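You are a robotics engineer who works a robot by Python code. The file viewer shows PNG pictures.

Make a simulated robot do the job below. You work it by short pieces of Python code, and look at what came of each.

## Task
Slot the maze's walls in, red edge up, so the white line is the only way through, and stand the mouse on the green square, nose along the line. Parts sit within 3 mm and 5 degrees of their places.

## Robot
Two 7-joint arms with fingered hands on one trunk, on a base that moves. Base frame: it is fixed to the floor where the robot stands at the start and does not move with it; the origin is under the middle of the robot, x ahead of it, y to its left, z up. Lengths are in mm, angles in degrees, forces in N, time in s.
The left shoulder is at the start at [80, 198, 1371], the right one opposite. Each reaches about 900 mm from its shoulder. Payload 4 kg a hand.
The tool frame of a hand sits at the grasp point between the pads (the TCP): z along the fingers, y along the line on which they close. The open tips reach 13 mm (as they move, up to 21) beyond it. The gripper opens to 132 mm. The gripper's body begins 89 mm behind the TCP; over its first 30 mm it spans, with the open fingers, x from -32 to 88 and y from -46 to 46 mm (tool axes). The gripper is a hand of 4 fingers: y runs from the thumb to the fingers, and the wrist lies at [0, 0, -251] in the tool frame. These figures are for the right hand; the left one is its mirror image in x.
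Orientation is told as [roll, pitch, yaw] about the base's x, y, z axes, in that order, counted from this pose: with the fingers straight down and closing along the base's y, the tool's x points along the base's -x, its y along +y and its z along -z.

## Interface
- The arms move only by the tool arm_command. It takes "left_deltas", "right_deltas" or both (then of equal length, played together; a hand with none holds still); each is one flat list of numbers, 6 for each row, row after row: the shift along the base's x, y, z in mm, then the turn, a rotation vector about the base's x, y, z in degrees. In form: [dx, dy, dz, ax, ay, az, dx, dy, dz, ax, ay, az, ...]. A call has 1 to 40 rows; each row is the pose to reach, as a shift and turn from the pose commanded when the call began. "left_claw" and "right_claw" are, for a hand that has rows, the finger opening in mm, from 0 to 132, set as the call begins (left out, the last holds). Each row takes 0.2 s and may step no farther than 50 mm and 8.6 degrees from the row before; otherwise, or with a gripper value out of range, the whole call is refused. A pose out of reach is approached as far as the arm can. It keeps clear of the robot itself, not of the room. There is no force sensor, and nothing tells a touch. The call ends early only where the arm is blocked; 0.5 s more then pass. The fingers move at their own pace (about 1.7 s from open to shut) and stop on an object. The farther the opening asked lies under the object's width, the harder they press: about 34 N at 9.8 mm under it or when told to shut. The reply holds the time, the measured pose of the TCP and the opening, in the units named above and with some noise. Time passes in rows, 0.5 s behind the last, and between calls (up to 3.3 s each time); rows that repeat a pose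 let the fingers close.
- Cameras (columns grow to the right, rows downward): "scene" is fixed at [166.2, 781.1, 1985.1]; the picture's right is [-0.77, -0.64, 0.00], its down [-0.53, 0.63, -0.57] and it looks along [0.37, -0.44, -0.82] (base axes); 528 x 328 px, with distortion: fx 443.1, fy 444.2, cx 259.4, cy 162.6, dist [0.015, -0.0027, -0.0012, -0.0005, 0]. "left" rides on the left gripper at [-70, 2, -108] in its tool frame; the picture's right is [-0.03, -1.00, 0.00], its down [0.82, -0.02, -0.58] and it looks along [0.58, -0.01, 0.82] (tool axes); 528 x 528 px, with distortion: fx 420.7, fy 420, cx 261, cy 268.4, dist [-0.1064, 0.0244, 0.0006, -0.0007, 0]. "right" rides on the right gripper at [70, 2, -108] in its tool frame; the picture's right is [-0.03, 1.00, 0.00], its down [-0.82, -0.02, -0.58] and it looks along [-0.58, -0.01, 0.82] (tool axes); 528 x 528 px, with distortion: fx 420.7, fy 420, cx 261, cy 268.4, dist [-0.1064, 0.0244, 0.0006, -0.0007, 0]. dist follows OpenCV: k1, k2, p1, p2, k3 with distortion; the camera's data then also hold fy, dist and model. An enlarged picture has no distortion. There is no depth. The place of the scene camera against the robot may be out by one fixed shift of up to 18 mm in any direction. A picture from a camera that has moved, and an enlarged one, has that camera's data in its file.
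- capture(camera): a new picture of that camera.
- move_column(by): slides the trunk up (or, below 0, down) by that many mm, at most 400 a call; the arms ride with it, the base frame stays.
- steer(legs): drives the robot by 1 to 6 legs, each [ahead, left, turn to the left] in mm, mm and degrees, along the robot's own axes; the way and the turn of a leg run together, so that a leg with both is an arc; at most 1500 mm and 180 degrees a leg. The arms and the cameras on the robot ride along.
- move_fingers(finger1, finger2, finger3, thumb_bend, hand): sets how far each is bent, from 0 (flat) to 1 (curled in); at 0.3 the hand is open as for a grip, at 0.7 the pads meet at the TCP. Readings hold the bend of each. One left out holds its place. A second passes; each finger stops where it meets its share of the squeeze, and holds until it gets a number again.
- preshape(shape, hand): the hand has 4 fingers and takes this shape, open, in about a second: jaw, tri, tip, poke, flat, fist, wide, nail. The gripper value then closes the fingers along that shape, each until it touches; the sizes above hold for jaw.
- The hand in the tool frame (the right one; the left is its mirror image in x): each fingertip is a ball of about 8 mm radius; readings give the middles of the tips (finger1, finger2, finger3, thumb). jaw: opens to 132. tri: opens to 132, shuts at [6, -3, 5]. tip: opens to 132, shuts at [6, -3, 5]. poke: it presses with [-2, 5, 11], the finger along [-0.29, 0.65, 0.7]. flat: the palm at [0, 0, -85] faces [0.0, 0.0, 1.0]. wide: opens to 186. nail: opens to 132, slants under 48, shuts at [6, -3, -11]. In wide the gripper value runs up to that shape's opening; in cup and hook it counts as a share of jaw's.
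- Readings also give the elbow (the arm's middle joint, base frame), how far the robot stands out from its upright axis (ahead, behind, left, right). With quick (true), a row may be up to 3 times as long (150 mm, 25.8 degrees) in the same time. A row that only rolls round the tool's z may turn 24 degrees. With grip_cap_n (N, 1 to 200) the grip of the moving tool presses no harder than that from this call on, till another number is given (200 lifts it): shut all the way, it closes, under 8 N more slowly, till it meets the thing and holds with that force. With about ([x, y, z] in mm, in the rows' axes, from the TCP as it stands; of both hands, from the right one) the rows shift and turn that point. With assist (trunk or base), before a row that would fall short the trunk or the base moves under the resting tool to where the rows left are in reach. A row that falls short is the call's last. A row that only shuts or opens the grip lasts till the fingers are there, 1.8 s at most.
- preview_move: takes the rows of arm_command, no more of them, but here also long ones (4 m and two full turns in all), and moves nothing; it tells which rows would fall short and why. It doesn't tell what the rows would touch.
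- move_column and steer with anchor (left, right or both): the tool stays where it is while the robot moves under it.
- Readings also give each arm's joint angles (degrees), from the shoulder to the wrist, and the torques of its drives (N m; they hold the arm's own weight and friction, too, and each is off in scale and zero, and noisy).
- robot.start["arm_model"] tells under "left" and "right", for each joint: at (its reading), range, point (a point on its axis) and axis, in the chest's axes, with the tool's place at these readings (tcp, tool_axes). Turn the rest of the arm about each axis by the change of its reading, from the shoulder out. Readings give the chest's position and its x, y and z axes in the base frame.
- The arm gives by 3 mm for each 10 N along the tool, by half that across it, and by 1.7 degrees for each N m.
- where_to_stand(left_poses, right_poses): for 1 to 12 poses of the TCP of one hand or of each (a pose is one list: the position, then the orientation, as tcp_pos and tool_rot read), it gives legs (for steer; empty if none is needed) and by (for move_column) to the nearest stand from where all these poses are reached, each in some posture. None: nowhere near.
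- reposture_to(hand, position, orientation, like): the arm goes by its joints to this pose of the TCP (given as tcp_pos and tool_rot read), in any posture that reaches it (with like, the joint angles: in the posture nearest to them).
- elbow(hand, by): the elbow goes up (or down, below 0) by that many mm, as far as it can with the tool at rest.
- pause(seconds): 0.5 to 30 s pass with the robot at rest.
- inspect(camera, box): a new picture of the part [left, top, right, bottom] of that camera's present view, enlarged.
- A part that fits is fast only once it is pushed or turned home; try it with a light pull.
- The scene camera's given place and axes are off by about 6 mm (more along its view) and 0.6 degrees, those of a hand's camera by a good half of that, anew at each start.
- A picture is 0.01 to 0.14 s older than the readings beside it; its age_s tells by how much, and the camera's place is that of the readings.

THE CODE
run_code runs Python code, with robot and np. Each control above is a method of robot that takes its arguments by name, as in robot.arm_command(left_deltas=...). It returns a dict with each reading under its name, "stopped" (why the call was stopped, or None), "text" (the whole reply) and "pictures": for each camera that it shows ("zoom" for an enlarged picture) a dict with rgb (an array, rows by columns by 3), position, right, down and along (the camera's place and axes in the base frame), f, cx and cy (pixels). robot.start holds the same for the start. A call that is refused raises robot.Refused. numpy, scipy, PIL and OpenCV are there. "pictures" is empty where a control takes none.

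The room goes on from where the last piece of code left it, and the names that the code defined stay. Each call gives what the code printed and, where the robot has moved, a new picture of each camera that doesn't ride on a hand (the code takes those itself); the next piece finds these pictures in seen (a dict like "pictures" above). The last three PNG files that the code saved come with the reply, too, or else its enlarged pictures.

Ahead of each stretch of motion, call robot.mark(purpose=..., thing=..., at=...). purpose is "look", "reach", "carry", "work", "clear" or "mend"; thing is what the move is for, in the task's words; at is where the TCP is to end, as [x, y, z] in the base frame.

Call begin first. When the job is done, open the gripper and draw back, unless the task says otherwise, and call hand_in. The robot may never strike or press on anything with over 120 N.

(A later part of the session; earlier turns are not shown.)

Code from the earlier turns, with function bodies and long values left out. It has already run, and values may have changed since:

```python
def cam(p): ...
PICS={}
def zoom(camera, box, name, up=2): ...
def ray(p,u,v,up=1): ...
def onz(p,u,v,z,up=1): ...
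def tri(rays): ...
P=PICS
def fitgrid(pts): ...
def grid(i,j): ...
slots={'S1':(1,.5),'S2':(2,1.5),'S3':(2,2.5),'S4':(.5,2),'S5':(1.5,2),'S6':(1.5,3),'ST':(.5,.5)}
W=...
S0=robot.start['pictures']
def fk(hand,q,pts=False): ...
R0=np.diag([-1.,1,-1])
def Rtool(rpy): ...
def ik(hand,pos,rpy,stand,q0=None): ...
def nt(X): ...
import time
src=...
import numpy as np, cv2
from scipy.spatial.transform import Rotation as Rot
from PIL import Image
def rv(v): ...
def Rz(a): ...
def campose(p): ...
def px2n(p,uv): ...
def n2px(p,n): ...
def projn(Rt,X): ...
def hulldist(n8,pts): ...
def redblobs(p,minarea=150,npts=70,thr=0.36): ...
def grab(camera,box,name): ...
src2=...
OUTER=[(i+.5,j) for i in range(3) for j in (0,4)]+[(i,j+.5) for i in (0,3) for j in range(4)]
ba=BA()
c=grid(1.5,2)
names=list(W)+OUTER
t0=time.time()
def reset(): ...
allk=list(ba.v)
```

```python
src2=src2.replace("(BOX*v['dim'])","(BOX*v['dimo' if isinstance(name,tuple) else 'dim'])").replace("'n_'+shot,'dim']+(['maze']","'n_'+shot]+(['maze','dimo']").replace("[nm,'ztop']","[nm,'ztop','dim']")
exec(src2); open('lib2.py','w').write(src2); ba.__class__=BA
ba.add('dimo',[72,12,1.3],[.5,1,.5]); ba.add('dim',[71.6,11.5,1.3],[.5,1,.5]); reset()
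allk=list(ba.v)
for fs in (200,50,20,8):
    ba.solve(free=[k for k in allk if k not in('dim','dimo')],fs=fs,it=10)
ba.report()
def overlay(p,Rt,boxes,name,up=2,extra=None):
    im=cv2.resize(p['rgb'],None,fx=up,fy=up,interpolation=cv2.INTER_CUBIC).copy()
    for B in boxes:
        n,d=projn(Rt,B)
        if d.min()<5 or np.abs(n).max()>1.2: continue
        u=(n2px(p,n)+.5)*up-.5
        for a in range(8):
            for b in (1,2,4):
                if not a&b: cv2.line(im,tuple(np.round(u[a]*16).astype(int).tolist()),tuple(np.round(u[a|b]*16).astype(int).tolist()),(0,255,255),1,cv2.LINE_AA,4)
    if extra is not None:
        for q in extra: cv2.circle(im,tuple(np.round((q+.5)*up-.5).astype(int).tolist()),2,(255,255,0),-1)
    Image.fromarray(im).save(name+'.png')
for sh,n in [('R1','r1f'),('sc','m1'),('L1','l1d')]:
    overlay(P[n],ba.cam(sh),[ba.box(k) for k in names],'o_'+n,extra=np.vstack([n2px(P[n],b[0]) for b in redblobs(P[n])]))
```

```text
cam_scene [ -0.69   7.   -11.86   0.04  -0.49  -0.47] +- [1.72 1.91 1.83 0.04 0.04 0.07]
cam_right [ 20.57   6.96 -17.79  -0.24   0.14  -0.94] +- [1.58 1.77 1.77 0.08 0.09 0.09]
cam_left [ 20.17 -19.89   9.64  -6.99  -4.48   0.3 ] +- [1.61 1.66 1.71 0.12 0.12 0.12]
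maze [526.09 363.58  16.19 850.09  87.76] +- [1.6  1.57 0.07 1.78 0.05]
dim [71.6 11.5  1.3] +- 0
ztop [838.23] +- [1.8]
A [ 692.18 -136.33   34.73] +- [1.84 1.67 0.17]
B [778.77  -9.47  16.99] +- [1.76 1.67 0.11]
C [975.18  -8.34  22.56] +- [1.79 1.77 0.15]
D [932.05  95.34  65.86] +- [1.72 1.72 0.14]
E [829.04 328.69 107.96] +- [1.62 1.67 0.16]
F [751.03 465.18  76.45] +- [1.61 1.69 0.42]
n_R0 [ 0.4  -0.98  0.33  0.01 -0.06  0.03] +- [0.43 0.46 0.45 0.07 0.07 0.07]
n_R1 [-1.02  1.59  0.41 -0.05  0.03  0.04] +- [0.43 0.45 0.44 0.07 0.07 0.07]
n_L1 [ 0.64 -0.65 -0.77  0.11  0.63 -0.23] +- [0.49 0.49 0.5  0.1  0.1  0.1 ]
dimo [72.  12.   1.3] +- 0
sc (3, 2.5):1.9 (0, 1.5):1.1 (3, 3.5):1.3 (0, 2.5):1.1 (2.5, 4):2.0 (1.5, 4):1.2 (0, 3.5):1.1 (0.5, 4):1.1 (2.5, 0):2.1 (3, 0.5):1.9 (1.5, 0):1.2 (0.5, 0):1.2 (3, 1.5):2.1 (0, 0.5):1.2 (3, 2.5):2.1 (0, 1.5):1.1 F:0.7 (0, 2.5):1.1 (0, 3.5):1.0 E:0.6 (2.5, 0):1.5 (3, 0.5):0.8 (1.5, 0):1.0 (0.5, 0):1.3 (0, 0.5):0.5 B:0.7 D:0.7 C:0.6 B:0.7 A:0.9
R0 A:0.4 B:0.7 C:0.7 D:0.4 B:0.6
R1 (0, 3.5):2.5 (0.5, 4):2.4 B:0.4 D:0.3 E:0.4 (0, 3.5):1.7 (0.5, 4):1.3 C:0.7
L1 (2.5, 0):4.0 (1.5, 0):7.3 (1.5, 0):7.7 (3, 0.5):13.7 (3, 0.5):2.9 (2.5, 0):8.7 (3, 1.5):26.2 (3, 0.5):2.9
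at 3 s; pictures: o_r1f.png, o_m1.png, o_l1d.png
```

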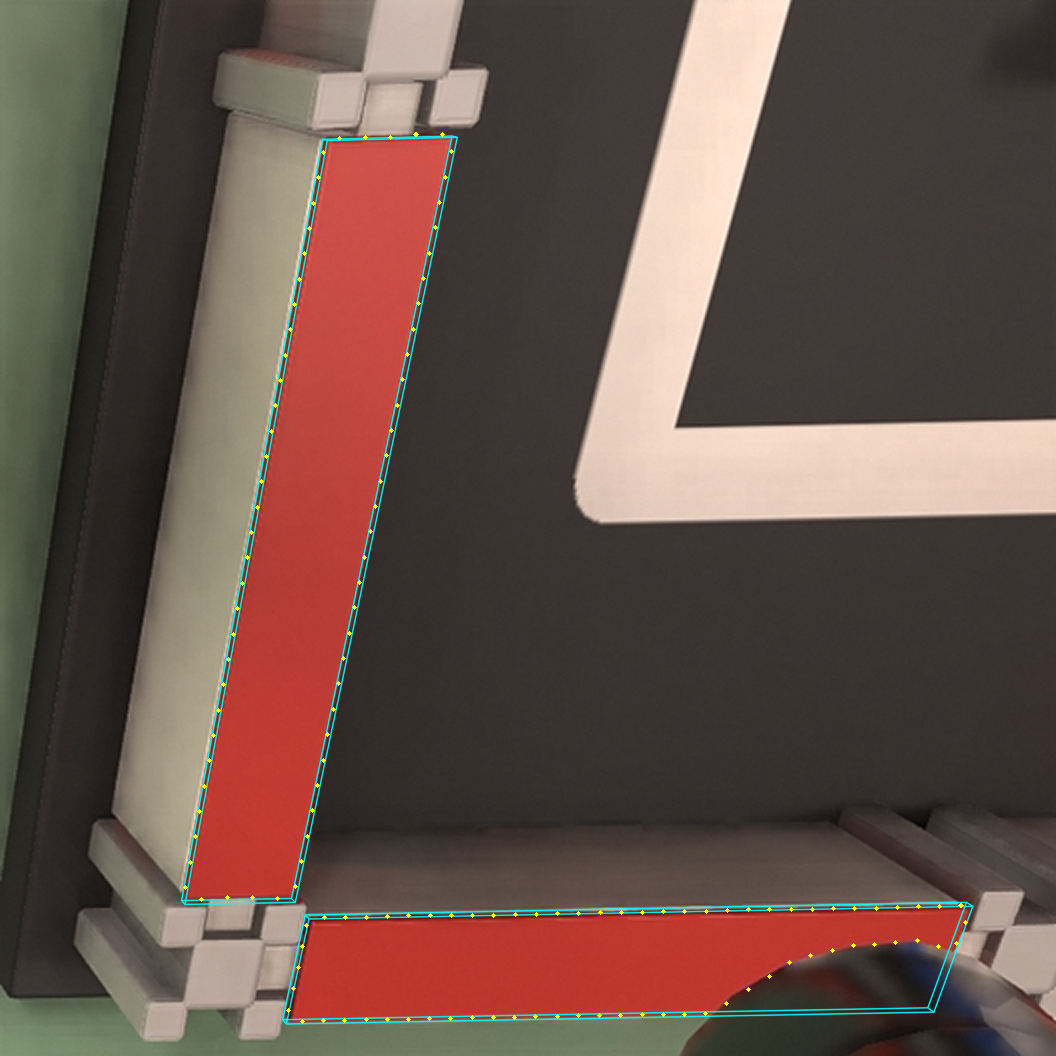

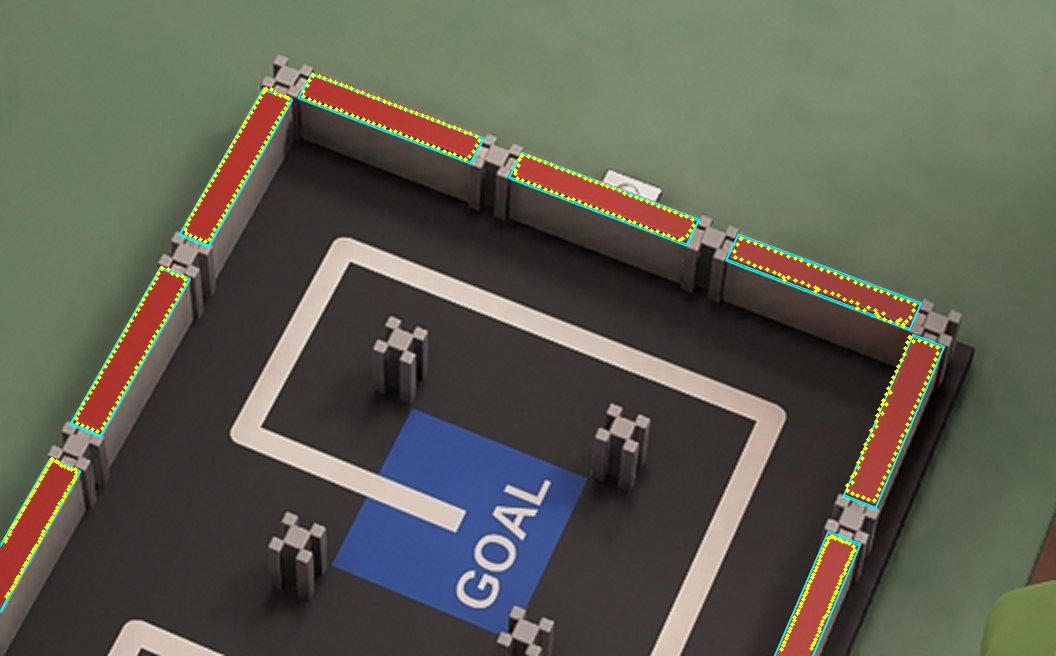

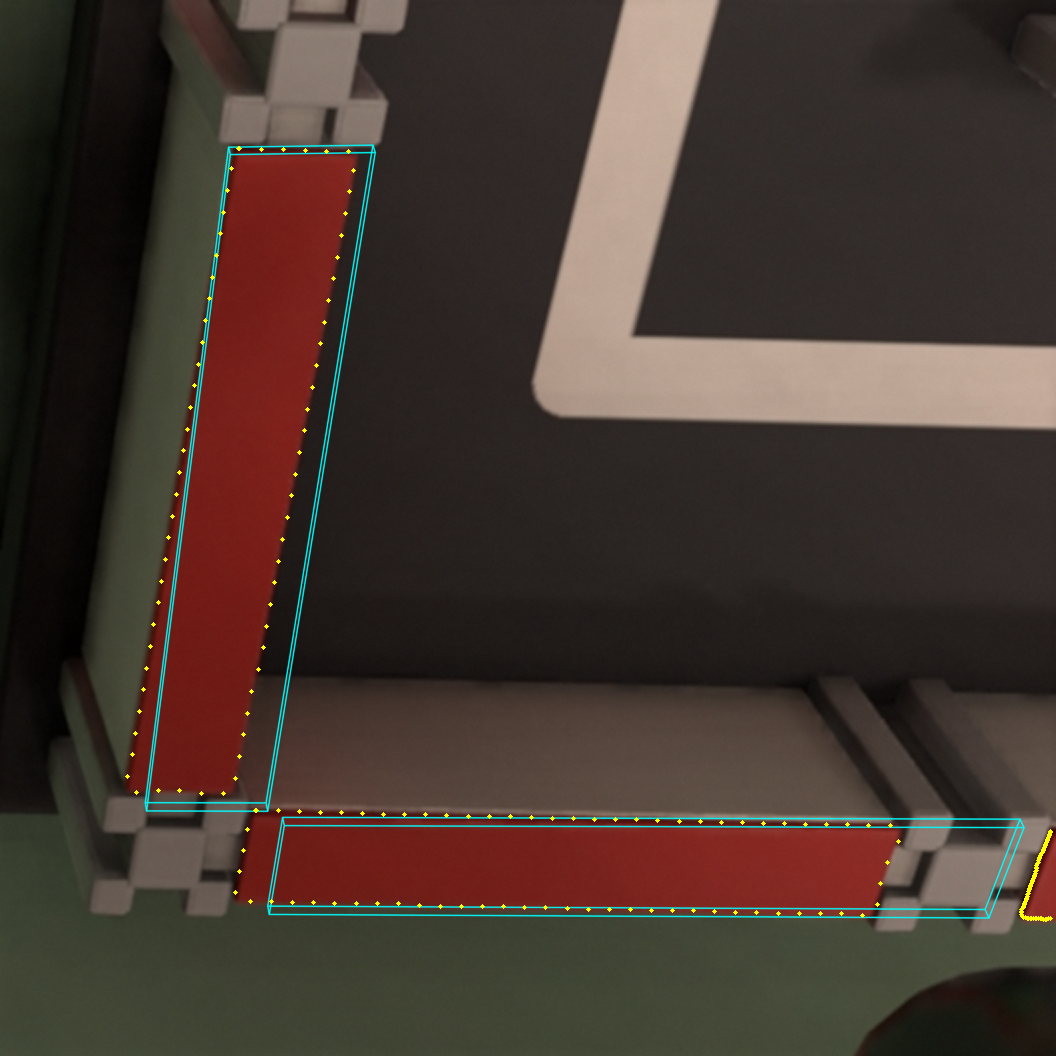

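```python
src3=r'''
from scipy.ndimage import map_coordinates, gaussian_filter1d
def redblobs(p,minarea=300,npts=120,thr=0.27,hw=3.0):
    im=p['rgb'].astype(np.float32)
    R,G,B=[cv2.GaussianBlur(im[...,i],(0,0),0.6) for i in range(3)]
    D=R-G
    m=((D/(R+G+15)>thr)&(np.abs(G-B)<0.16*R+4)&(R>45)).astype(np.uint8)
    m=cv2.morphologyEx(m,cv2.MORPH_OPEN,np.ones((3,3),np.uint8))
    out=[]; s=np.arange(-hw-2,hw+2.01,.25)
    for c in cv2.findContours(m,cv2.RETR_EXTERNAL,cv2.CHAIN_APPROX_NONE)[0]:
        if cv2.contourArea(c)<minarea: continue
        c=c[:,0,:].astype(float); cen=c.mean(0)
        cs=gaussian_filter1d(c,3,axis=0,mode='wrap'); T=np.roll(cs,-2,0)-np.roll(cs,2,0); T/=np.linalg.norm(T,axis=1)[:,None]+1e-9
        N=np.c_[-T[:,1],T[:,0]]
        if ((c-cen)*N).sum()<0: N=-N
        ok=(c[:,0]>7)&(c[:,1]>7)&(c[:,0]<m.shape[1]-8)&(c[:,1]<m.shape[0]-8)&((np.roll(T,5,0)*np.roll(T,-5,0)).sum(1)>.93)
        ii=np.where(ok)[0]
        if len(ii)<20: continue
        ii=ii[np.unique(np.linspace(0,len(ii)-1,npts).astype(int))]
        Q=cs[ii,None,:]+s[None,:,None]*N[ii,None,:]
        pr=map_coordinates(D,[Q[...,1],Q[...,0]],order=1)
        g=-np.gradient(pr,axis=1); g=gaussian_filter1d(g,2,axis=1); pts=[]
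        for k in range(len(ii)):
            gg=g[k].copy(); gg[np.abs(s)>hw]=0; j=gg.argmax()
            if gg[j]<1.5: continue
            w=np.clip(g[k]-0.4*gg[j],0,None)*(np.abs(s-s[j])<1.8)
            pts.append(cs[ii[k]]+N[ii[k]]*(w@s)/w.sum())
        if len(pts)>=20: out.append((px2n(p,pts),px2n(p,cen)[0]))
    return out
'''
open('lib3.py','w').write(src3); exec(src3)
SHOTS={'sc':['m1','m2','m3','m5','w1','w2'],'R0':['rw1','rw2','rw3'],'R1':['r1a','r1b','r1d','r1e','r1f','r1c'],'L1':['l1b','l1c','l1d','l1e']}
reset(); ba.obs=[]
for sh,pl in SHOTS.items():
    for n in pl: ba.addpic(sh,P[n],names,minarea=1000)
for fs in (100,30,10):
    ba.solve(free=[k for k in allk if k not in('dim','dimo')],fs=fs,it=10)
ba.pr['dim']=(ba.pr['dim'][0],np.array([2,1,.5])); ba.pr['dimo']=(ba.pr['dimo'][0],np.array([2,1,.5]))
for fs in (10,4,1.5): ba.solve(fs=fs,it=10)
ba.report()
```

```text
cam_scene [-11.41  -6.72 -10.58  -0.38   0.04   0.2 ] +- [2.04 2.06 3.5  0.05 0.09 0.1 ]
cam_right [ 1.63 -0.86  1.95 -0.25 -0.22 -0.26] +- [2.14 1.92 1.86 0.09 0.1  0.12]
cam_left [ 2.07  1.99 -0.61 -0.16 -0.27 -0.14] +- [1.74 1.69 1.72 0.12 0.13 0.14]
maze [537.77 351.35  15.34 825.73  89.77] +- [1.7  1.69 0.13 1.97 0.28]
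dim [72.39 11.39  1.48] +- [0.23 0.07 0.08]
ztop [813.71] +- [1.94]
A [ 699.85 -159.28   33.96] +- [2.43 2.51 0.2 ]
B [789.57 -31.93  16.28] +- [2.36 2.38 0.14]
C [988.8  -33.32  20.9 ] +- [2.75 2.6  0.17]
D [946.68  72.33  64.93] +- [2.52 2.4  0.16]
E [845.94 310.56 106.86] +- [2.12 2.03 0.19]
F [767.64 445.96  75.6 ] +- [1.94 2.14 0.38]
n_R0 [-0.03 -0.02 -0.31  0.07 -0.03  0.07] +- [0.48 0.48 0.46 0.07 0.07 0.07]
n_R1 [ 0.02  0.1   0.22 -0.09 -0.02 -0.06] +- [0.47 0.47 0.46 0.07 0.08 0.07]
n_L1 [-0.02 -0.09  0.07  0.02  0.02 -0.  ] +- [0.49 0.49 0.5  0.1  0.1  0.1 ]
dimo [72.39 11.73  0.89] +- [0.23 0.06 0.11]
sc (3, 2.5):0.2 (3, 3.5):0.2 (0, 2.5):0.1 (2.5, 4):0.1 (1.5, 4):0.1 (0, 3.5):0.2 (0.5, 4):0.1 (2.5, 0):0.1 (1.5, 0):0.2 (3, 0.5):0.1 (0.5, 0):0.1 (3, 1.5):0.3 (0, 0.5):0.0 (0, 1.5):0.0 F:0.1 (0, 2.5):0.1 E:0.1 (2.5, 0):0.1 (3, 0.5):0.2 (1.5, 0):0.1 (0.5, 0):0.1 B:0.2 D:0.2 C:0.3 B:0.3 A:0.2
R0 A:0.2 B:0.3 C:0.3 D:0.0 B:0.2
R1 (0, 3.5):0.6 (0.5, 4):0.3 B:0.7 D:0.6 E:0.6 (0, 3.5):0.3 (0.5, 4):0.4 C:1.7
L1 (2.5, 0):0.2 (1.5, 0):0.2 (1.5, 0):0.1 (3, 0.5):0.1 (2.5, 0):0.1 (3, 1.5):0.2 (3, 0.5):0.2
at 3 s; pictures: none, as the robot has not moved
```

```python
ba.pr['maze']=(np.array([538,351,15.4,826,90.]),np.array([50,50,5,20,.02])); ba.solve(fs=1.5); ba.report(keys=['cam_right','cam_left','maze','dim','dimo','ztop']+list(W),shots=[])
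src4=r'''
LOG=[]
def Rrpy(rpy): return Rot.from_euler('xyz',rpy,degrees=True).as_matrix()
def rvec(R): return np.degrees(Rot.from_matrix(R).as_rotvec())
# a pose is (pos, yaw, tilt) with R = rv(tilt)*Rz(yaw); yaw is unwrapped
def PR(p): return rv([p[4],p[5],0])@Rz(p[3])
def path(start,wps,vmax=42,wmax=7.5,blend=30,vend=None,acc=14):
    Pn=[np.array(start,float)]+[np.r_[np.array(w,float),np.zeros(6-len(w))] for w in wps]
    Wt=np.array([1,1,1,vmax/wmax,vmax/wmax,vmax/wmax])
    def dist(a,b): d=(b-a)*Wt; return np.maximum(np.linalg.norm(d[...,:3],axis=-1),np.linalg.norm(d[...,3:],axis=-1))
    pts=[Pn[0]]
    for k in range(1,len(Pn)-1):
        a,b,c=Pn[k-1:k+2]; la,lc=dist(a,b),dist(b,c)
        p0=b+(a-b)*min(blend/la,.5 if k>1 else .7); p2=b+(c-b)*min(blend/lc,.5 if k<len(Pn)-2 else .7)
        for u in np.linspace(0,1,12): pts.append((1-u)**2*p0+2*u*(1-u)*b+u*u*p2)
    pts.append(Pn[-1]); pts=np.array(pts); s=np.r_[0,np.cumsum(dist(pts[:-1],pts[1:]))]; L=s[-1]
    for n in range(1,41):
        k=np.arange(n); v=np.minimum(np.minimum(vmax,acc*(k+.7)),(vend or acc*.5)+acc*.8*(n-1-k))
        if v.sum()>=L: break
    ss=np.cumsum(v)*L/v.sum()
    return np.array([np.interp(ss,s,pts[:,i]) for i in range(6)]).T
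def deltas(start,rows):
    out=[]
    for p in rows: out+=list(p[:3]-start[:3])+list(rvec(PR(p)@PR(start).T))
    return [float(x) for x in out]
def show(r,hands):
    print('t',r['time_s'],'stopped',r['stopped'],'chest',r['chest position'])
    for h in hands: print(h,'tcp',r[h+'_tcp_pos'],r[h+'_tool_rot'],'gap',r[h+'_finger_gap'],'\n  cmd',np.round(CMD[h],2),'q',r[h+'_joint angles'],'\n  tq',r[h+'_joint torques'],'tips',r[h+'_fingertips'])
def go(hand,wps=None,claw=None,rows=None,hold=0,preview=False,cap=None,**kw):
    st=CMD[hand]
    if rows is None: rows=path(st,wps,**kw) if wps else np.array([st])
    rows=np.array(list(rows)+[rows[-1]]*hold)
    a={hand+'_deltas':deltas(st,rows)}
    if preview: print(len(rows),'rows',robot.preview_move(**a)['text']); return
    if claw is not None: a[hand+'_claw']=claw
    if cap is not None: a['grip_cap_n']=cap
    r=robot.arm_command(**a); CMD[hand]=rows[-1].copy(); LOG.append((hand,rows[-1].copy(),r)); show(r,[hand]); return r
'''
open('lib4.py','w').write(src4); exec(src4)
CMD={'right':np.array([708.9,102.0,998.6,15.45,-0.1,0.15]),'left':np.array([449.5,595.8,999.5,15.45,-0.1,0.15])}
print(P['left1']['position'],P['right1']['position'])
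b=ba.v['B']; tgt=[b[0],b[1],ba.v['ztop'][0]+35,b[2]]
go('right',[tgt],preview=True)
```

```text
cam_right [ 0.56 -0.82  2.14 -0.26 -0.21 -0.27] +- [1.64 1.92 1.85 0.08 0.1  0.12]
cam_left [ 1.71  1.76 -0.76 -0.15 -0.27 -0.14] +- [1.7  1.67 1.7  0.12 0.13 0.14]
maze [538.03 351.13  15.35 824.98  90.  ] +- [1.66 1.66 0.13 1.78 0.02]
dim [72.53 11.42  1.48] +- [0.15 0.06 0.08]
dimo [72.58 11.76  0.89] +- [0.06 0.04 0.11]
ztop [813.09] +- [1.81]
A [ 700.6  -160.55   33.96] +- [2.24 1.93 0.2 ]
B [790.45 -32.98  16.28] +- [2.09 1.97 0.14]
C [990.1  -34.36  20.9 ] +- [2.23 2.24 0.17]
D [947.88  71.49  64.92] +- [2.04 2.14 0.16]
E [846.92 310.2  106.86] +- [1.73 1.97 0.19]
F [768.4  446.07  75.61] +- [1.69 2.14 0.38]
[ 517.3  614.7 1106.2] [ 641.2   85.4 1107. ]
9 rows every row is in reach
right fingertips at the last pose, as now bent (base frame): [[751.0, 32.0, 843.0], [786.0, 42.0, 843.0], [827.0, -101.0, 843.0], [792.0, -111.0, 843.0]]
at 3 s; pictures: scene
```

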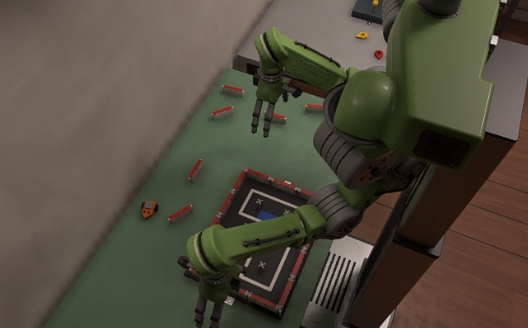

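```python
robot.mark(purpose='reach',thing='first wall',at=[float(tgt[0]),float(tgt[1]),810.])
r=go('right',[tgt],claw=42)
def full(c,name):
    p=robot.capture(camera=c)['pictures'][c]; PICS[name]=p
    Image.fromarray(p['rgb']).resize((1056,1056),Image.BICUBIC).save(name+'.png'); print(name,'cam',p['position'],p['right'],p['along']); return p
p=full('right','R2')
```

```text
t 5.6 stopped None chest [320.5, 110.5, 1370.2]
right tcp [788.9, -34.8, 848.2] [0.2, -0.1, 16.5] gap 41.8 
  cmd [790.45 -32.98 848.09  16.28   0.     0.  ] q [11.4, -24.7, 49.8, 75.1, 136.5, 124.7, 34.0] 
  tq [0.33, 6.67, 10.4, 6.34, 0.04, -0.09, 0.01] tips [[18.8, 29.1, 4.8], [-17.7, 29.2, 4.6], [-18.3, -29.2, 5.0], [17.6, -28.5, 4.6]]
R2 cam [720.9 -52.3 956.4] [-0.26  0.97  0.  ] [ 0.56  0.15 -0.82]
at 6 s; pictures: scene, R2.png
```

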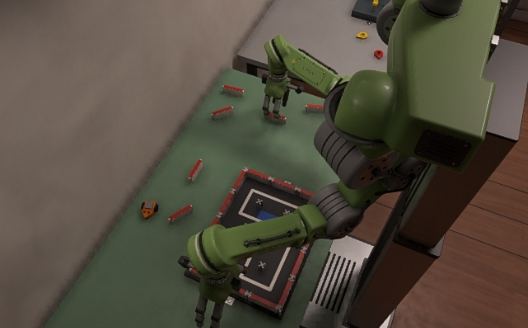

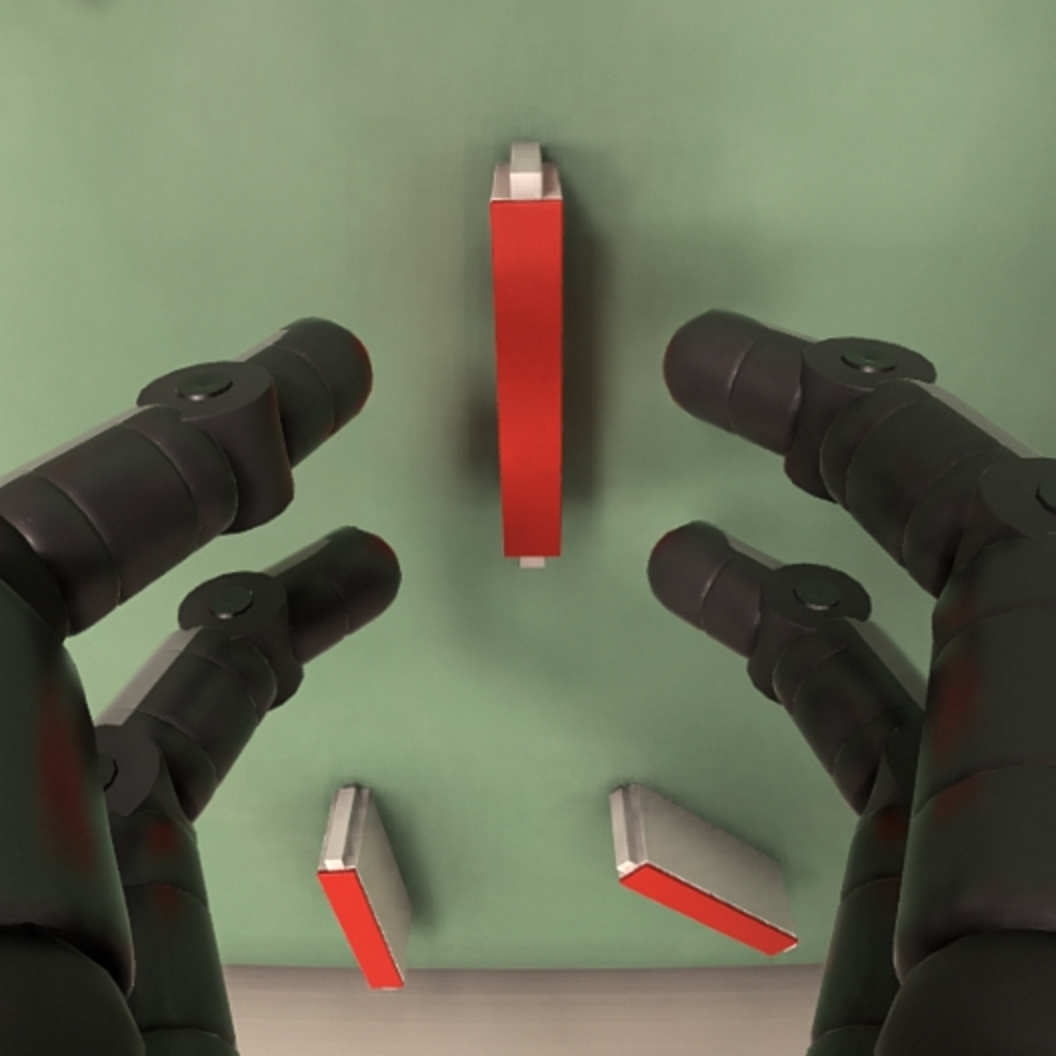

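```python
def autozoom(c,shot,nm,name,tiles=1,margin=14):
    p=PICS[shot]; R,t=ba.pose(nm); L=ba.v['dim'][0]/2+5; out=[]
    e=np.linspace(-L,L,tiles+1)
    for k in range(tiles):
        X=np.array([[a,b,0] for a in e[k:k+2] for b in(-8,8)])@R.T+t
        n,d=projn(ba.cam(shot),X)
        if d.min()<20 or np.abs(n).max()>.9: continue
        u=n2px(p,n); lo=u.min(0)-margin; hi=u.max(0)+margin; cc=(lo+hi)/2; h=max((hi-lo).max()/2,44)
        if (cc<-10).any() or (cc>538).any(): continue
        cc=np.clip(cc,h,528-h); out.append(grab(c,[cc[0]-h,cc[1]-h,cc[0]+h,cc[1]+h],f'{name}_{k}'))
    return out
ba.shot('R2','right',P['R2'])
for nm,tl in (('B',2),('C',1),('D',1)):
    for z in autozoom('right','R2',nm,'R2'+nm,tl): print(nm,ba.addpic('R2',z,[nm],minarea=1000,tol=5))
ba.solve(fs=15); ba.solve(fs=4); ba.solve(fs=1.5); ba.report(shots=['R2','R1','R0'])
for k,(u,v) in enumerate([(160,185),(358,182),(178,286),(346,284)]): grab('right',[u-44,v-44,u+44,v+44],f'tip{k}')
Image.fromarray(np.vstack([np.hstack([P['tip0']['rgb'],P['tip1']['rgb']]),np.hstack([P['tip2']['rgb'],P['tip3']['rgb']])])).save('tips.png')
```

```text
B 1
B 1
C 1
D 1
cam_scene [-10.19  -6.98 -13.    -0.39   0.04   0.15] +- [1.96 1.89 1.75 0.05 0.08 0.09]
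cam_right [-0.1  -1.16  1.75 -0.29 -0.19 -0.33] +- [1.57 1.89 1.84 0.07 0.09 0.11]
cam_left [ 2.04  2.8   0.17 -0.16 -0.25 -0.17] +- [1.59 1.62 1.68 0.12 0.12 0.13]
maze [536.9  350.41  15.39 824.86  90.  ] +- [1.59 1.55 0.11 1.77 0.02]
dim [72.63 11.78  1.15] +- [0.12 0.03 0.05]
ztop [813.08] +- [1.79]
A [ 699.84 -160.86   34.02] +- [2.13 1.75 0.19]
B [789.49 -33.28  16.37] +- [1.98 1.74 0.11]
C [988.85 -34.65  21.17] +- [2.07 1.94 0.13]
D [946.56  71.09  64.97] +- [1.91 1.86 0.14]
E [845.6  309.52 106.92] +- [1.65 1.74 0.17]
F [767.   445.55  75.64] +- [1.59 1.96 0.38]
n_R0 [-0.28  0.17 -0.05  0.05  0.04  0.02] +- [0.44 0.46 0.43 0.06 0.06 0.06]
n_R1 [-0.29  0.08  0.18 -0.05  0.05 -0.07] +- [0.38 0.39 0.39 0.06 0.07 0.06]
n_L1 [-0.07 -0.11  0.06  0.02  0.02 -0.  ] +- [0.49 0.49 0.49 0.1  0.1  0.1 ]
dimo [72.58 11.76  0.89] +- [0.06 0.04 0.11]
n_R2 [ 0.61 -0.16 -0.22 -0.01 -0.13  0.06] +- [0.37 0.39 0.37 0.06 0.07 0.06]
R0 A:0.1 B:0.4 C:0.4 D:0.1 B:0.3
R1 (0, 3.5):0.7 (0.5, 4):0.3 B:0.5 D:0.5 E:0.5 (0, 3.5):0.3 (0.5, 4):0.4 C:2.0
R2 B:0.2 B:0.3 C:1.5 D:0.7
at 6 s; pictures: tips.png
```

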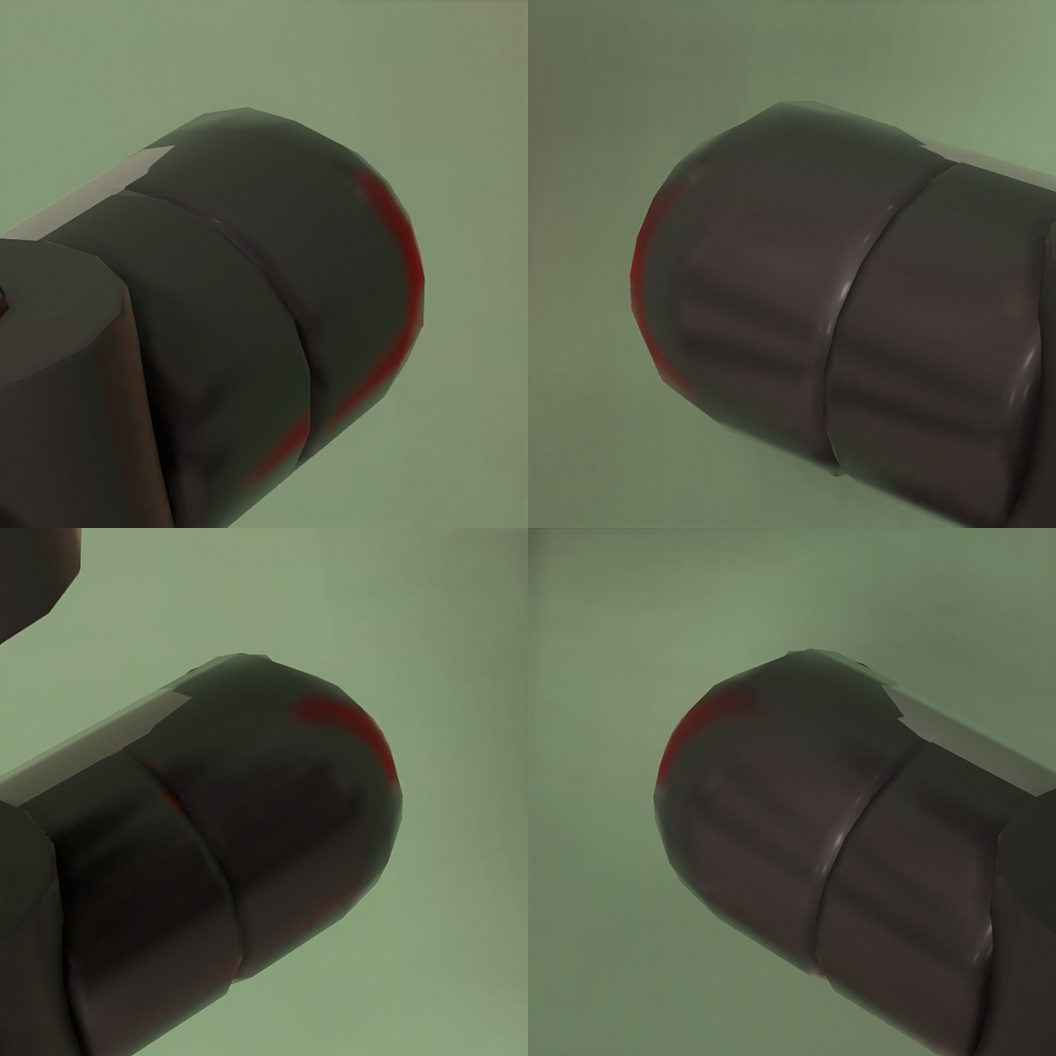

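```python
RD={'R0':(robot.start['right_tcp_pos'],robot.start['right_tool_rot'],P['rw1']),'R1':([709.1,102.1,998.4],[-0.1,0.2,15.4],P['right1']),'R2':(r['right_tcp_pos'],r['right_tool_rot'],P['R2']),
'L0':(robot.start['left_tcp_pos'],robot.start['left_tool_rot'],S0['left']),'L1':([449.5,595.8,999.7],[-0.1,0.2,15.4],P['left1'])}
mr={}
for k,(pos,rpy,p) in RD.items():
    Rt=Rtool(rpy); Rc,tc=campose(p); mr[k]=Rt.T@Rc; print(k,Rt.T@(tc-pos),np.round(Rt.T@Rc,4).T.tolist())
MOUNT={'right':(Rot.from_matrix([mr[k] for k in('R0','R1','R2')]).mean().as_matrix(),np.array([70,2,-108.])),'left':(Rot.from_matrix([mr[k] for k in('L0','L1')]).mean().as_matrix(),np.array([-70,2,-108.]))}
def toolpose(shot,corr=True):
    c,(R,t)=ba.shotcam[shot]; Rm,tm=MOUNT[c]
    if corr:
        e=ba.v['n_'+shot]; R=rv(e[3:])@R; t=t+e[:3]
    Rt=R@Rm.T; return Rt,t-Rt@tm
def intool(shot,X):
    Rt,t=toolpose(shot); return (np.array(X)-t)@Rt
def rayT(shot,p,u,v):
    R,t=ba.cam(shot); n=px2n(p,[u,v])[0]; d=R@np.r_[n,1]; Rt,tt_=toolpose(shot); return (t-tt_)@Rt,d@Rt
for k,(u,v) in enumerate([(257,280),(271,273),(260,273),(268,268)]):
    o,d=rayT('R2',P[f'tip{k}'],u,v); print(k,o+d*(4.8-o[2])/d[2])
for k,(u,v) in enumerate([(425,300),(103,275),(402,277),(126,272)]):
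    o,d=rayT('R2',P[f'tip{k}'],u,v); print('inner',k,o+d*(4.8-o[2])/d[2])
R_,t_=ba.pose('B'); print('wall in tool',intool('R2',t_),toolpose('R2')[0].T@R_[:,0]); print(toolpose('R2')[1],toolpose('R2',False)[1])
```

```text
R0 [  68.1    1.9 -108. ] [[-0.0249, 0.9997, 0.0013], [-0.8162, -0.0196, -0.5774], [-0.5772, -0.0155, 0.8164]]
R1 [  70.28    1.74 -108.36] [[-0.024, 0.9997, -0.0018], [-0.8159, -0.0206, -0.5778], [-0.5776, -0.0124, 0.8162]]
R2 [  69.98    2.91 -108.31] [[-0.0261, 0.9997, 0.0013], [-0.8161, -0.0205, -0.5776], [-0.5774, -0.0161, 0.8163]]
L0 [ -70.8     1.49 -109.8 ] [[-0.0247, -0.9997, -0.0021], [0.816, -0.0189, -0.5777], [0.5775, -0.016, 0.8162]]
L1 [ -70.01    0.03 -106.75] [[-0.0246, -0.9997, 0.0], [0.8159, -0.0201, -0.5778], [0.5776, -0.0142, 0.8162]]
0 [ 20.09 -29.46   4.8 ]
1 [20.28 28.25  4.8 ]
2 [-16.67 -29.01   4.8 ]
3 [-16.45  28.06   4.8 ]
inner 0 [ 18.88 -21.35   4.8 ]
inner 1 [20.34 20.1   4.8 ]
inner 2 [-17.1  -20.97   4.8 ]
inner 3 [-16.59  20.08   4.8 ]
wall in tool [-0.07  0.84 35.38] [-1. -0.  0.]
[789.55 -34.2  848.46] [788.71 -34.1  848.52]
at 6 s; pictures: none, as the robot has not moved
```

```python
def toolaxes(c): return PR(c)@R0
c=CMD['right'].copy(); A=toolaxes(c)
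c[:3]+=A@np.array([-1.2,1.3,35.4+6]); 
r=go('right',[c],claw=30,vmax=25)
r=go('right',claw=0)
p=full('right','R3')
```

```text
t 6.9 stopped None chest [320.4, 110.6, 1370.2]
right tcp [790.1, -33.6, 807.1] [0.2, 0.0, 16.5] gap 30.9 
  cmd [791.24 -31.39 806.69  16.28   0.     0.  ] q [11.1, -21.3, 42.9, 72.9, 141.6, 115.8, 39.3] 
  tq [0.73, 7.03, 9.85, 6.17, 0.18, -0.14, 0.03] tips [[16.9, 23.2, 5.0], [-17.6, 22.2, 5.2], [-18.4, -21.7, 5.1], [18.2, -22.5, 4.8]]
t 8.5 stopped None chest [320.6, 110.5, 1370.2]
right tcp [790.7, -34.1, 805.9] [0.2, 0.0, 16.5] gap 11.0 
  cmd [791.24 -31.39 806.69  16.28   0.     0.  ] q [11.2, -21.2, 42.7, 72.8, 141.7, 115.6, 39.4] 
  tq [0.31, 6.91, 10.44, 6.51, 0.12, -0.05, 0.01] tips [[18.5, 10.0, 4.2], [-17.3, 10.0, 3.7], [-17.6, -11.1, 3.1], [18.0, -11.0, 4.8]]
R3 cam [722.8 -52.1 914.3] [-0.26  0.97  0.  ] [ 0.56  0.15 -0.82]
at 9 s; pictures: scene, R3.png
```

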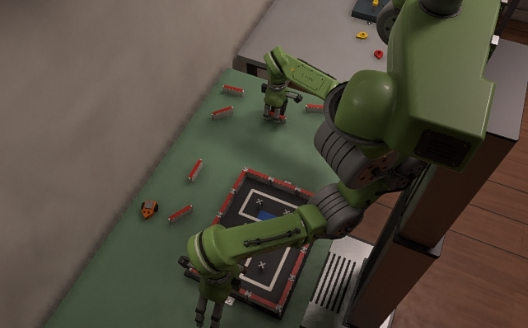

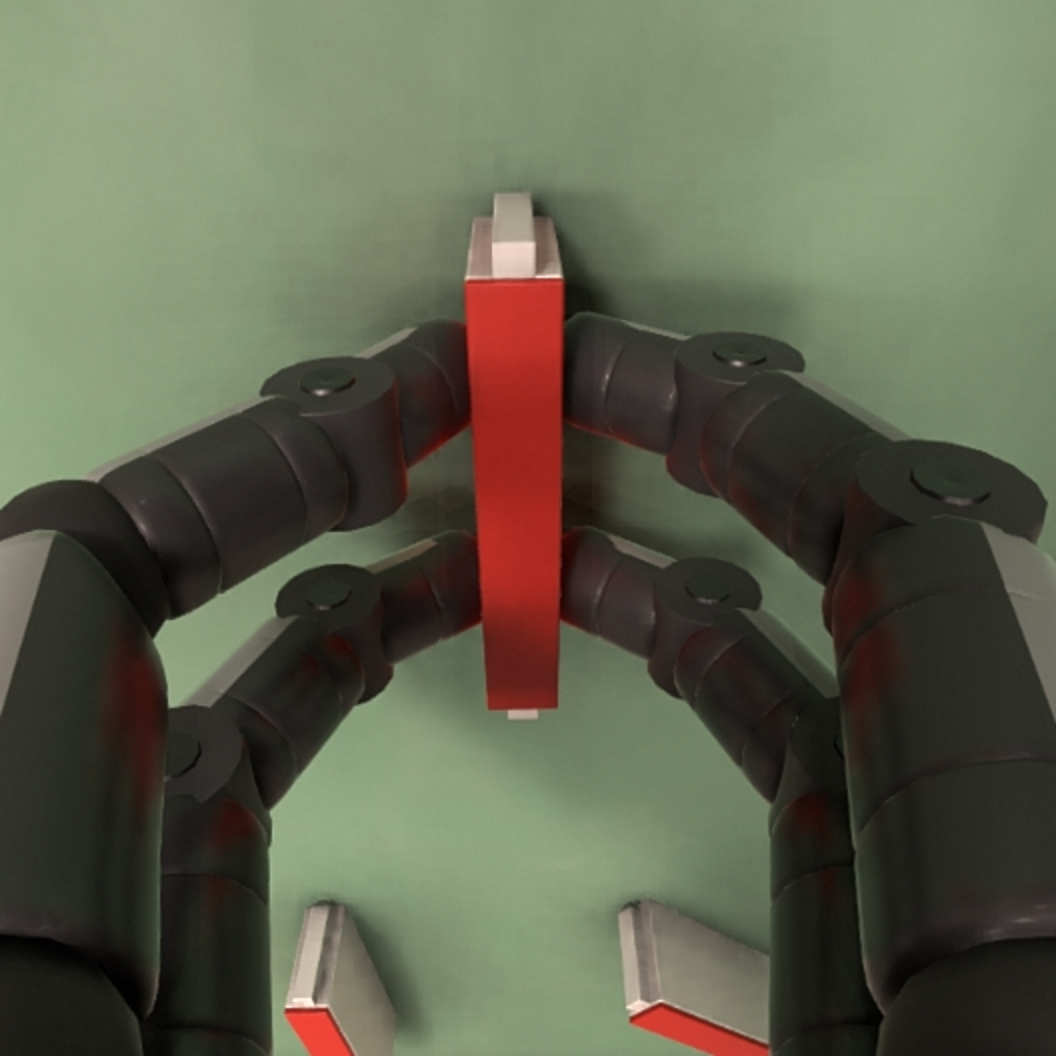

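```python
ma=ba.v['maze'][2]
def slotp(s): return ba.gridp(*slots[s])
def prev(hand,poses):
    rows=[np.r_[np.array(p,float),np.zeros(6-len(p))] for p in poses]
    print(hand,np.round(rows[-1],0),robot.preview_move(**{hand+'_deltas':deltas(CMD[hand],rows)})['text'].split('\n'+hand+' fingertips')[0])
for s,yaw in (('S6',ma),('S5',ma),('S4',ma),('S3',ma+90),('S3',ma-90),('S2',ma+90)):
    x=slotp(s); print(s,end=' '); prev('right',[[*CMD['right'][:2],880,16],[x[0],x[1],880,yaw],[x[0],x[1],819,yaw]])
for s,yaw in (('S1',ma-90),('S2',ma-90),('S4',ma-180)):
    x=slotp(s); print(s,end=' '); prev('left',[[767,445,880,-104],[x[0],x[1],880,yaw],[x[0],x[1],819,yaw]])
```

```text
S6 right [561. 264. 819.  15.   0.   0.] every row is in reach
S5 right [537. 350. 819.  15.   0.   0.] every row is in reach
S4 right [624. 374. 819.  15.   0.   0.] every row is in reach
S3 right [505. 295. 819. 105.   0.   0.] every row is in reach
S3 right [505. 295. 819. -75.   0.   0.] right hand would fall short: row 2, 3 (row 2: joint 7 at its end (1 is at the shoulder); short by 24.0 mm and 5.0 degrees; another posture of the arm reaches the last pose; with assist the robot looks for a place from which the rows are in reach)
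S2 right [482. 382. 819. 105.   0.   0.] every row is in reach
S1 left [544. 493. 819. -75.   0.   0.] left hand would fall short: row 1, 2, 3 (row 1: the arm would meet the robot's body; short by 362.0 mm and 117.0 degrees; another posture of the arm reaches the last pose; with assist the robot looks for a place from which the rows are in reach)
S2 left [482. 382. 819. -75.   0.   0.] left hand would fall short: row 1, 2, 3 (row 1: the arm would meet the robot's body; short by 362.0 mm and 117.0 degrees; no clear posture reaches the last pose from here; it does with the base 71.0 mm ahead and 71.0 to the left; it does with the tool turned by [-4.0, 14.0, 0.0] degrees about the base axes; with assist the robot looks for a place from which the rows are in reach)
S4 left [ 624.  374.  819. -165.    0.    0.] left hand would fall short: row 1, 2, 3 (row 1: the arm would meet the robot's body; short by 362.0 mm and 117.0 degrees; another posture of the arm reaches the last pose; with assist the robot looks for a place from which the rows are in reach)
at 9 s; pictures: scene
```

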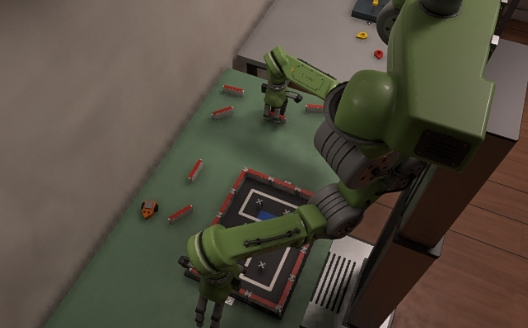

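```python
x=slotp('S6'); c=CMD['right']
robot.mark(purpose='carry',thing='first wall',at=[float(x[0]),float(x[1]),819.])
r=go('right',[[c[0],c[1],880,c[3]],[x[0]+1,x[1]+2,880,ma-.2],[x[0]+1,x[1]+2,856,ma-.2]],blend=35)
p=full('right','R4')
```

```text
t 11.8 stopped None chest [319.9, 110.8, 1373.0]
right tcp [559.6, 265.0, 855.0] [0.0, -0.2, 14.9] gap 10.6 
  cmd [561.78 265.64 856.    15.19   0.     0.  ] q [-56.0, -19.0, 38.9, 84.3, 131.9, 131.3, 98.5] 
  tq [0.62, 7.34, 9.8, 6.69, 0.2, -0.09, -0.06] tips [[18.5, 10.0, 4.2], [-17.3, 10.0, 3.7], [-17.6, -11.1, 3.1], [18.0, -11.0, 4.8]]
R4 cam [491.5 247.4 964.1] [-0.23  0.97 -0.  ] [ 0.56  0.13 -0.82]
at 12 s; pictures: scene, R4.png
```

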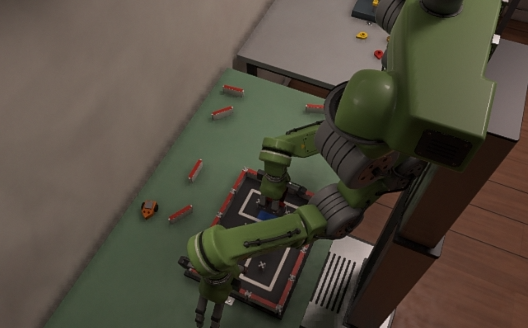

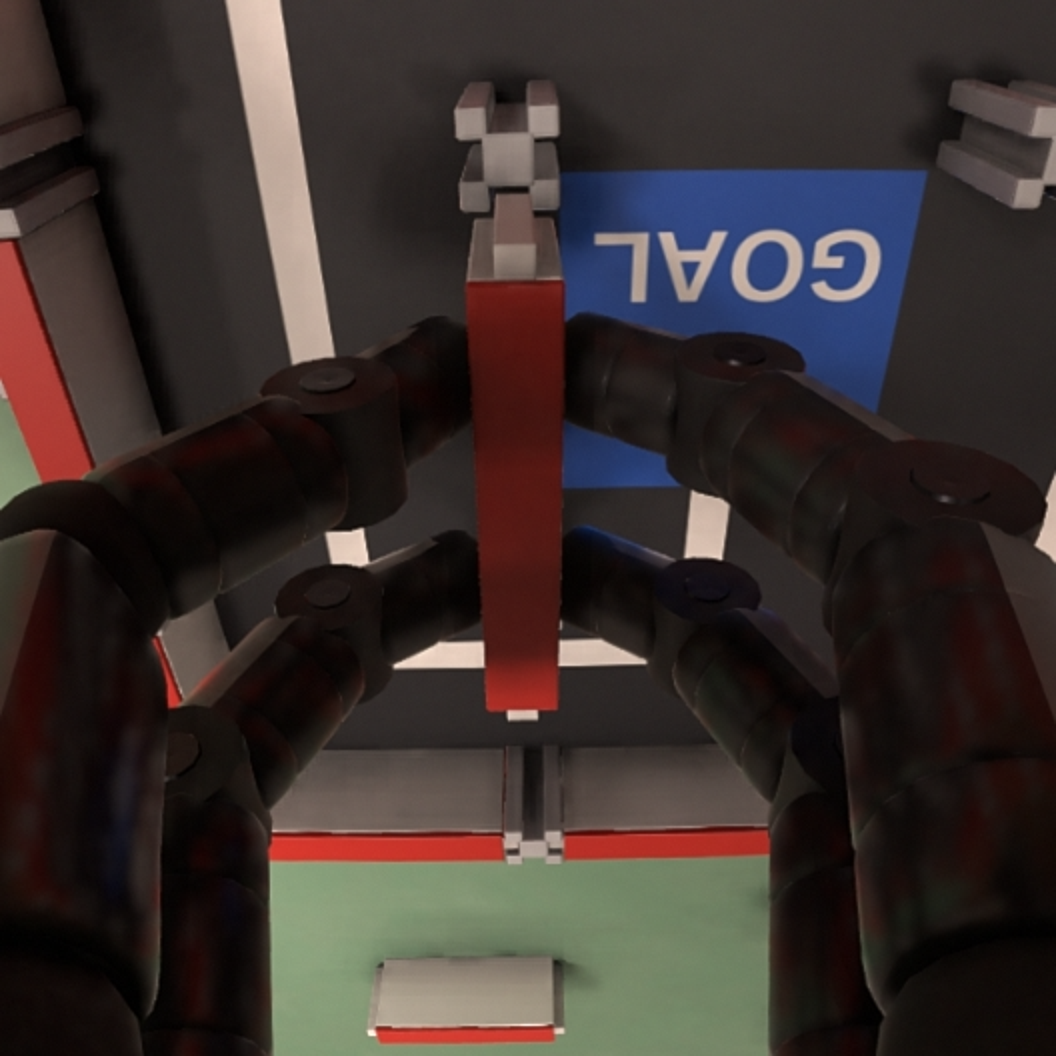

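```python
zoom('right',[205,35,315,145],'R4a')
zoom('right',[215,340,315,440],'R4b')
zoom('right',[440,25,528,113],'R4c')
grab('right',[190,130,330,270],'R4w0'); grab('right',[200,240,325,365],'R4w1')
grab('right',[130,365,270,505],'R4d'); grab('right',[260,365,400,505],'R4e'); grab('right',[0,100,150,250],'R4f'); grab('right',[175,428,290,528],'R4g');
```

```text
R4a 4.49 times; it has an f, cx and cy of its own 1889.7 268.2 1088.7 (528, 528, 3)
R4b 5.11 times; it has an f, cx and cy of its own 2151.4 242.5 -368.0 (528, 528, 3)
R4c 5.10 times; it has an f, cx and cy of its own 2144.0 -945.7 1347.7 (528, 528, 3)
at 12 s; pictures: R4a.png, R4b.png, R4c.png
```

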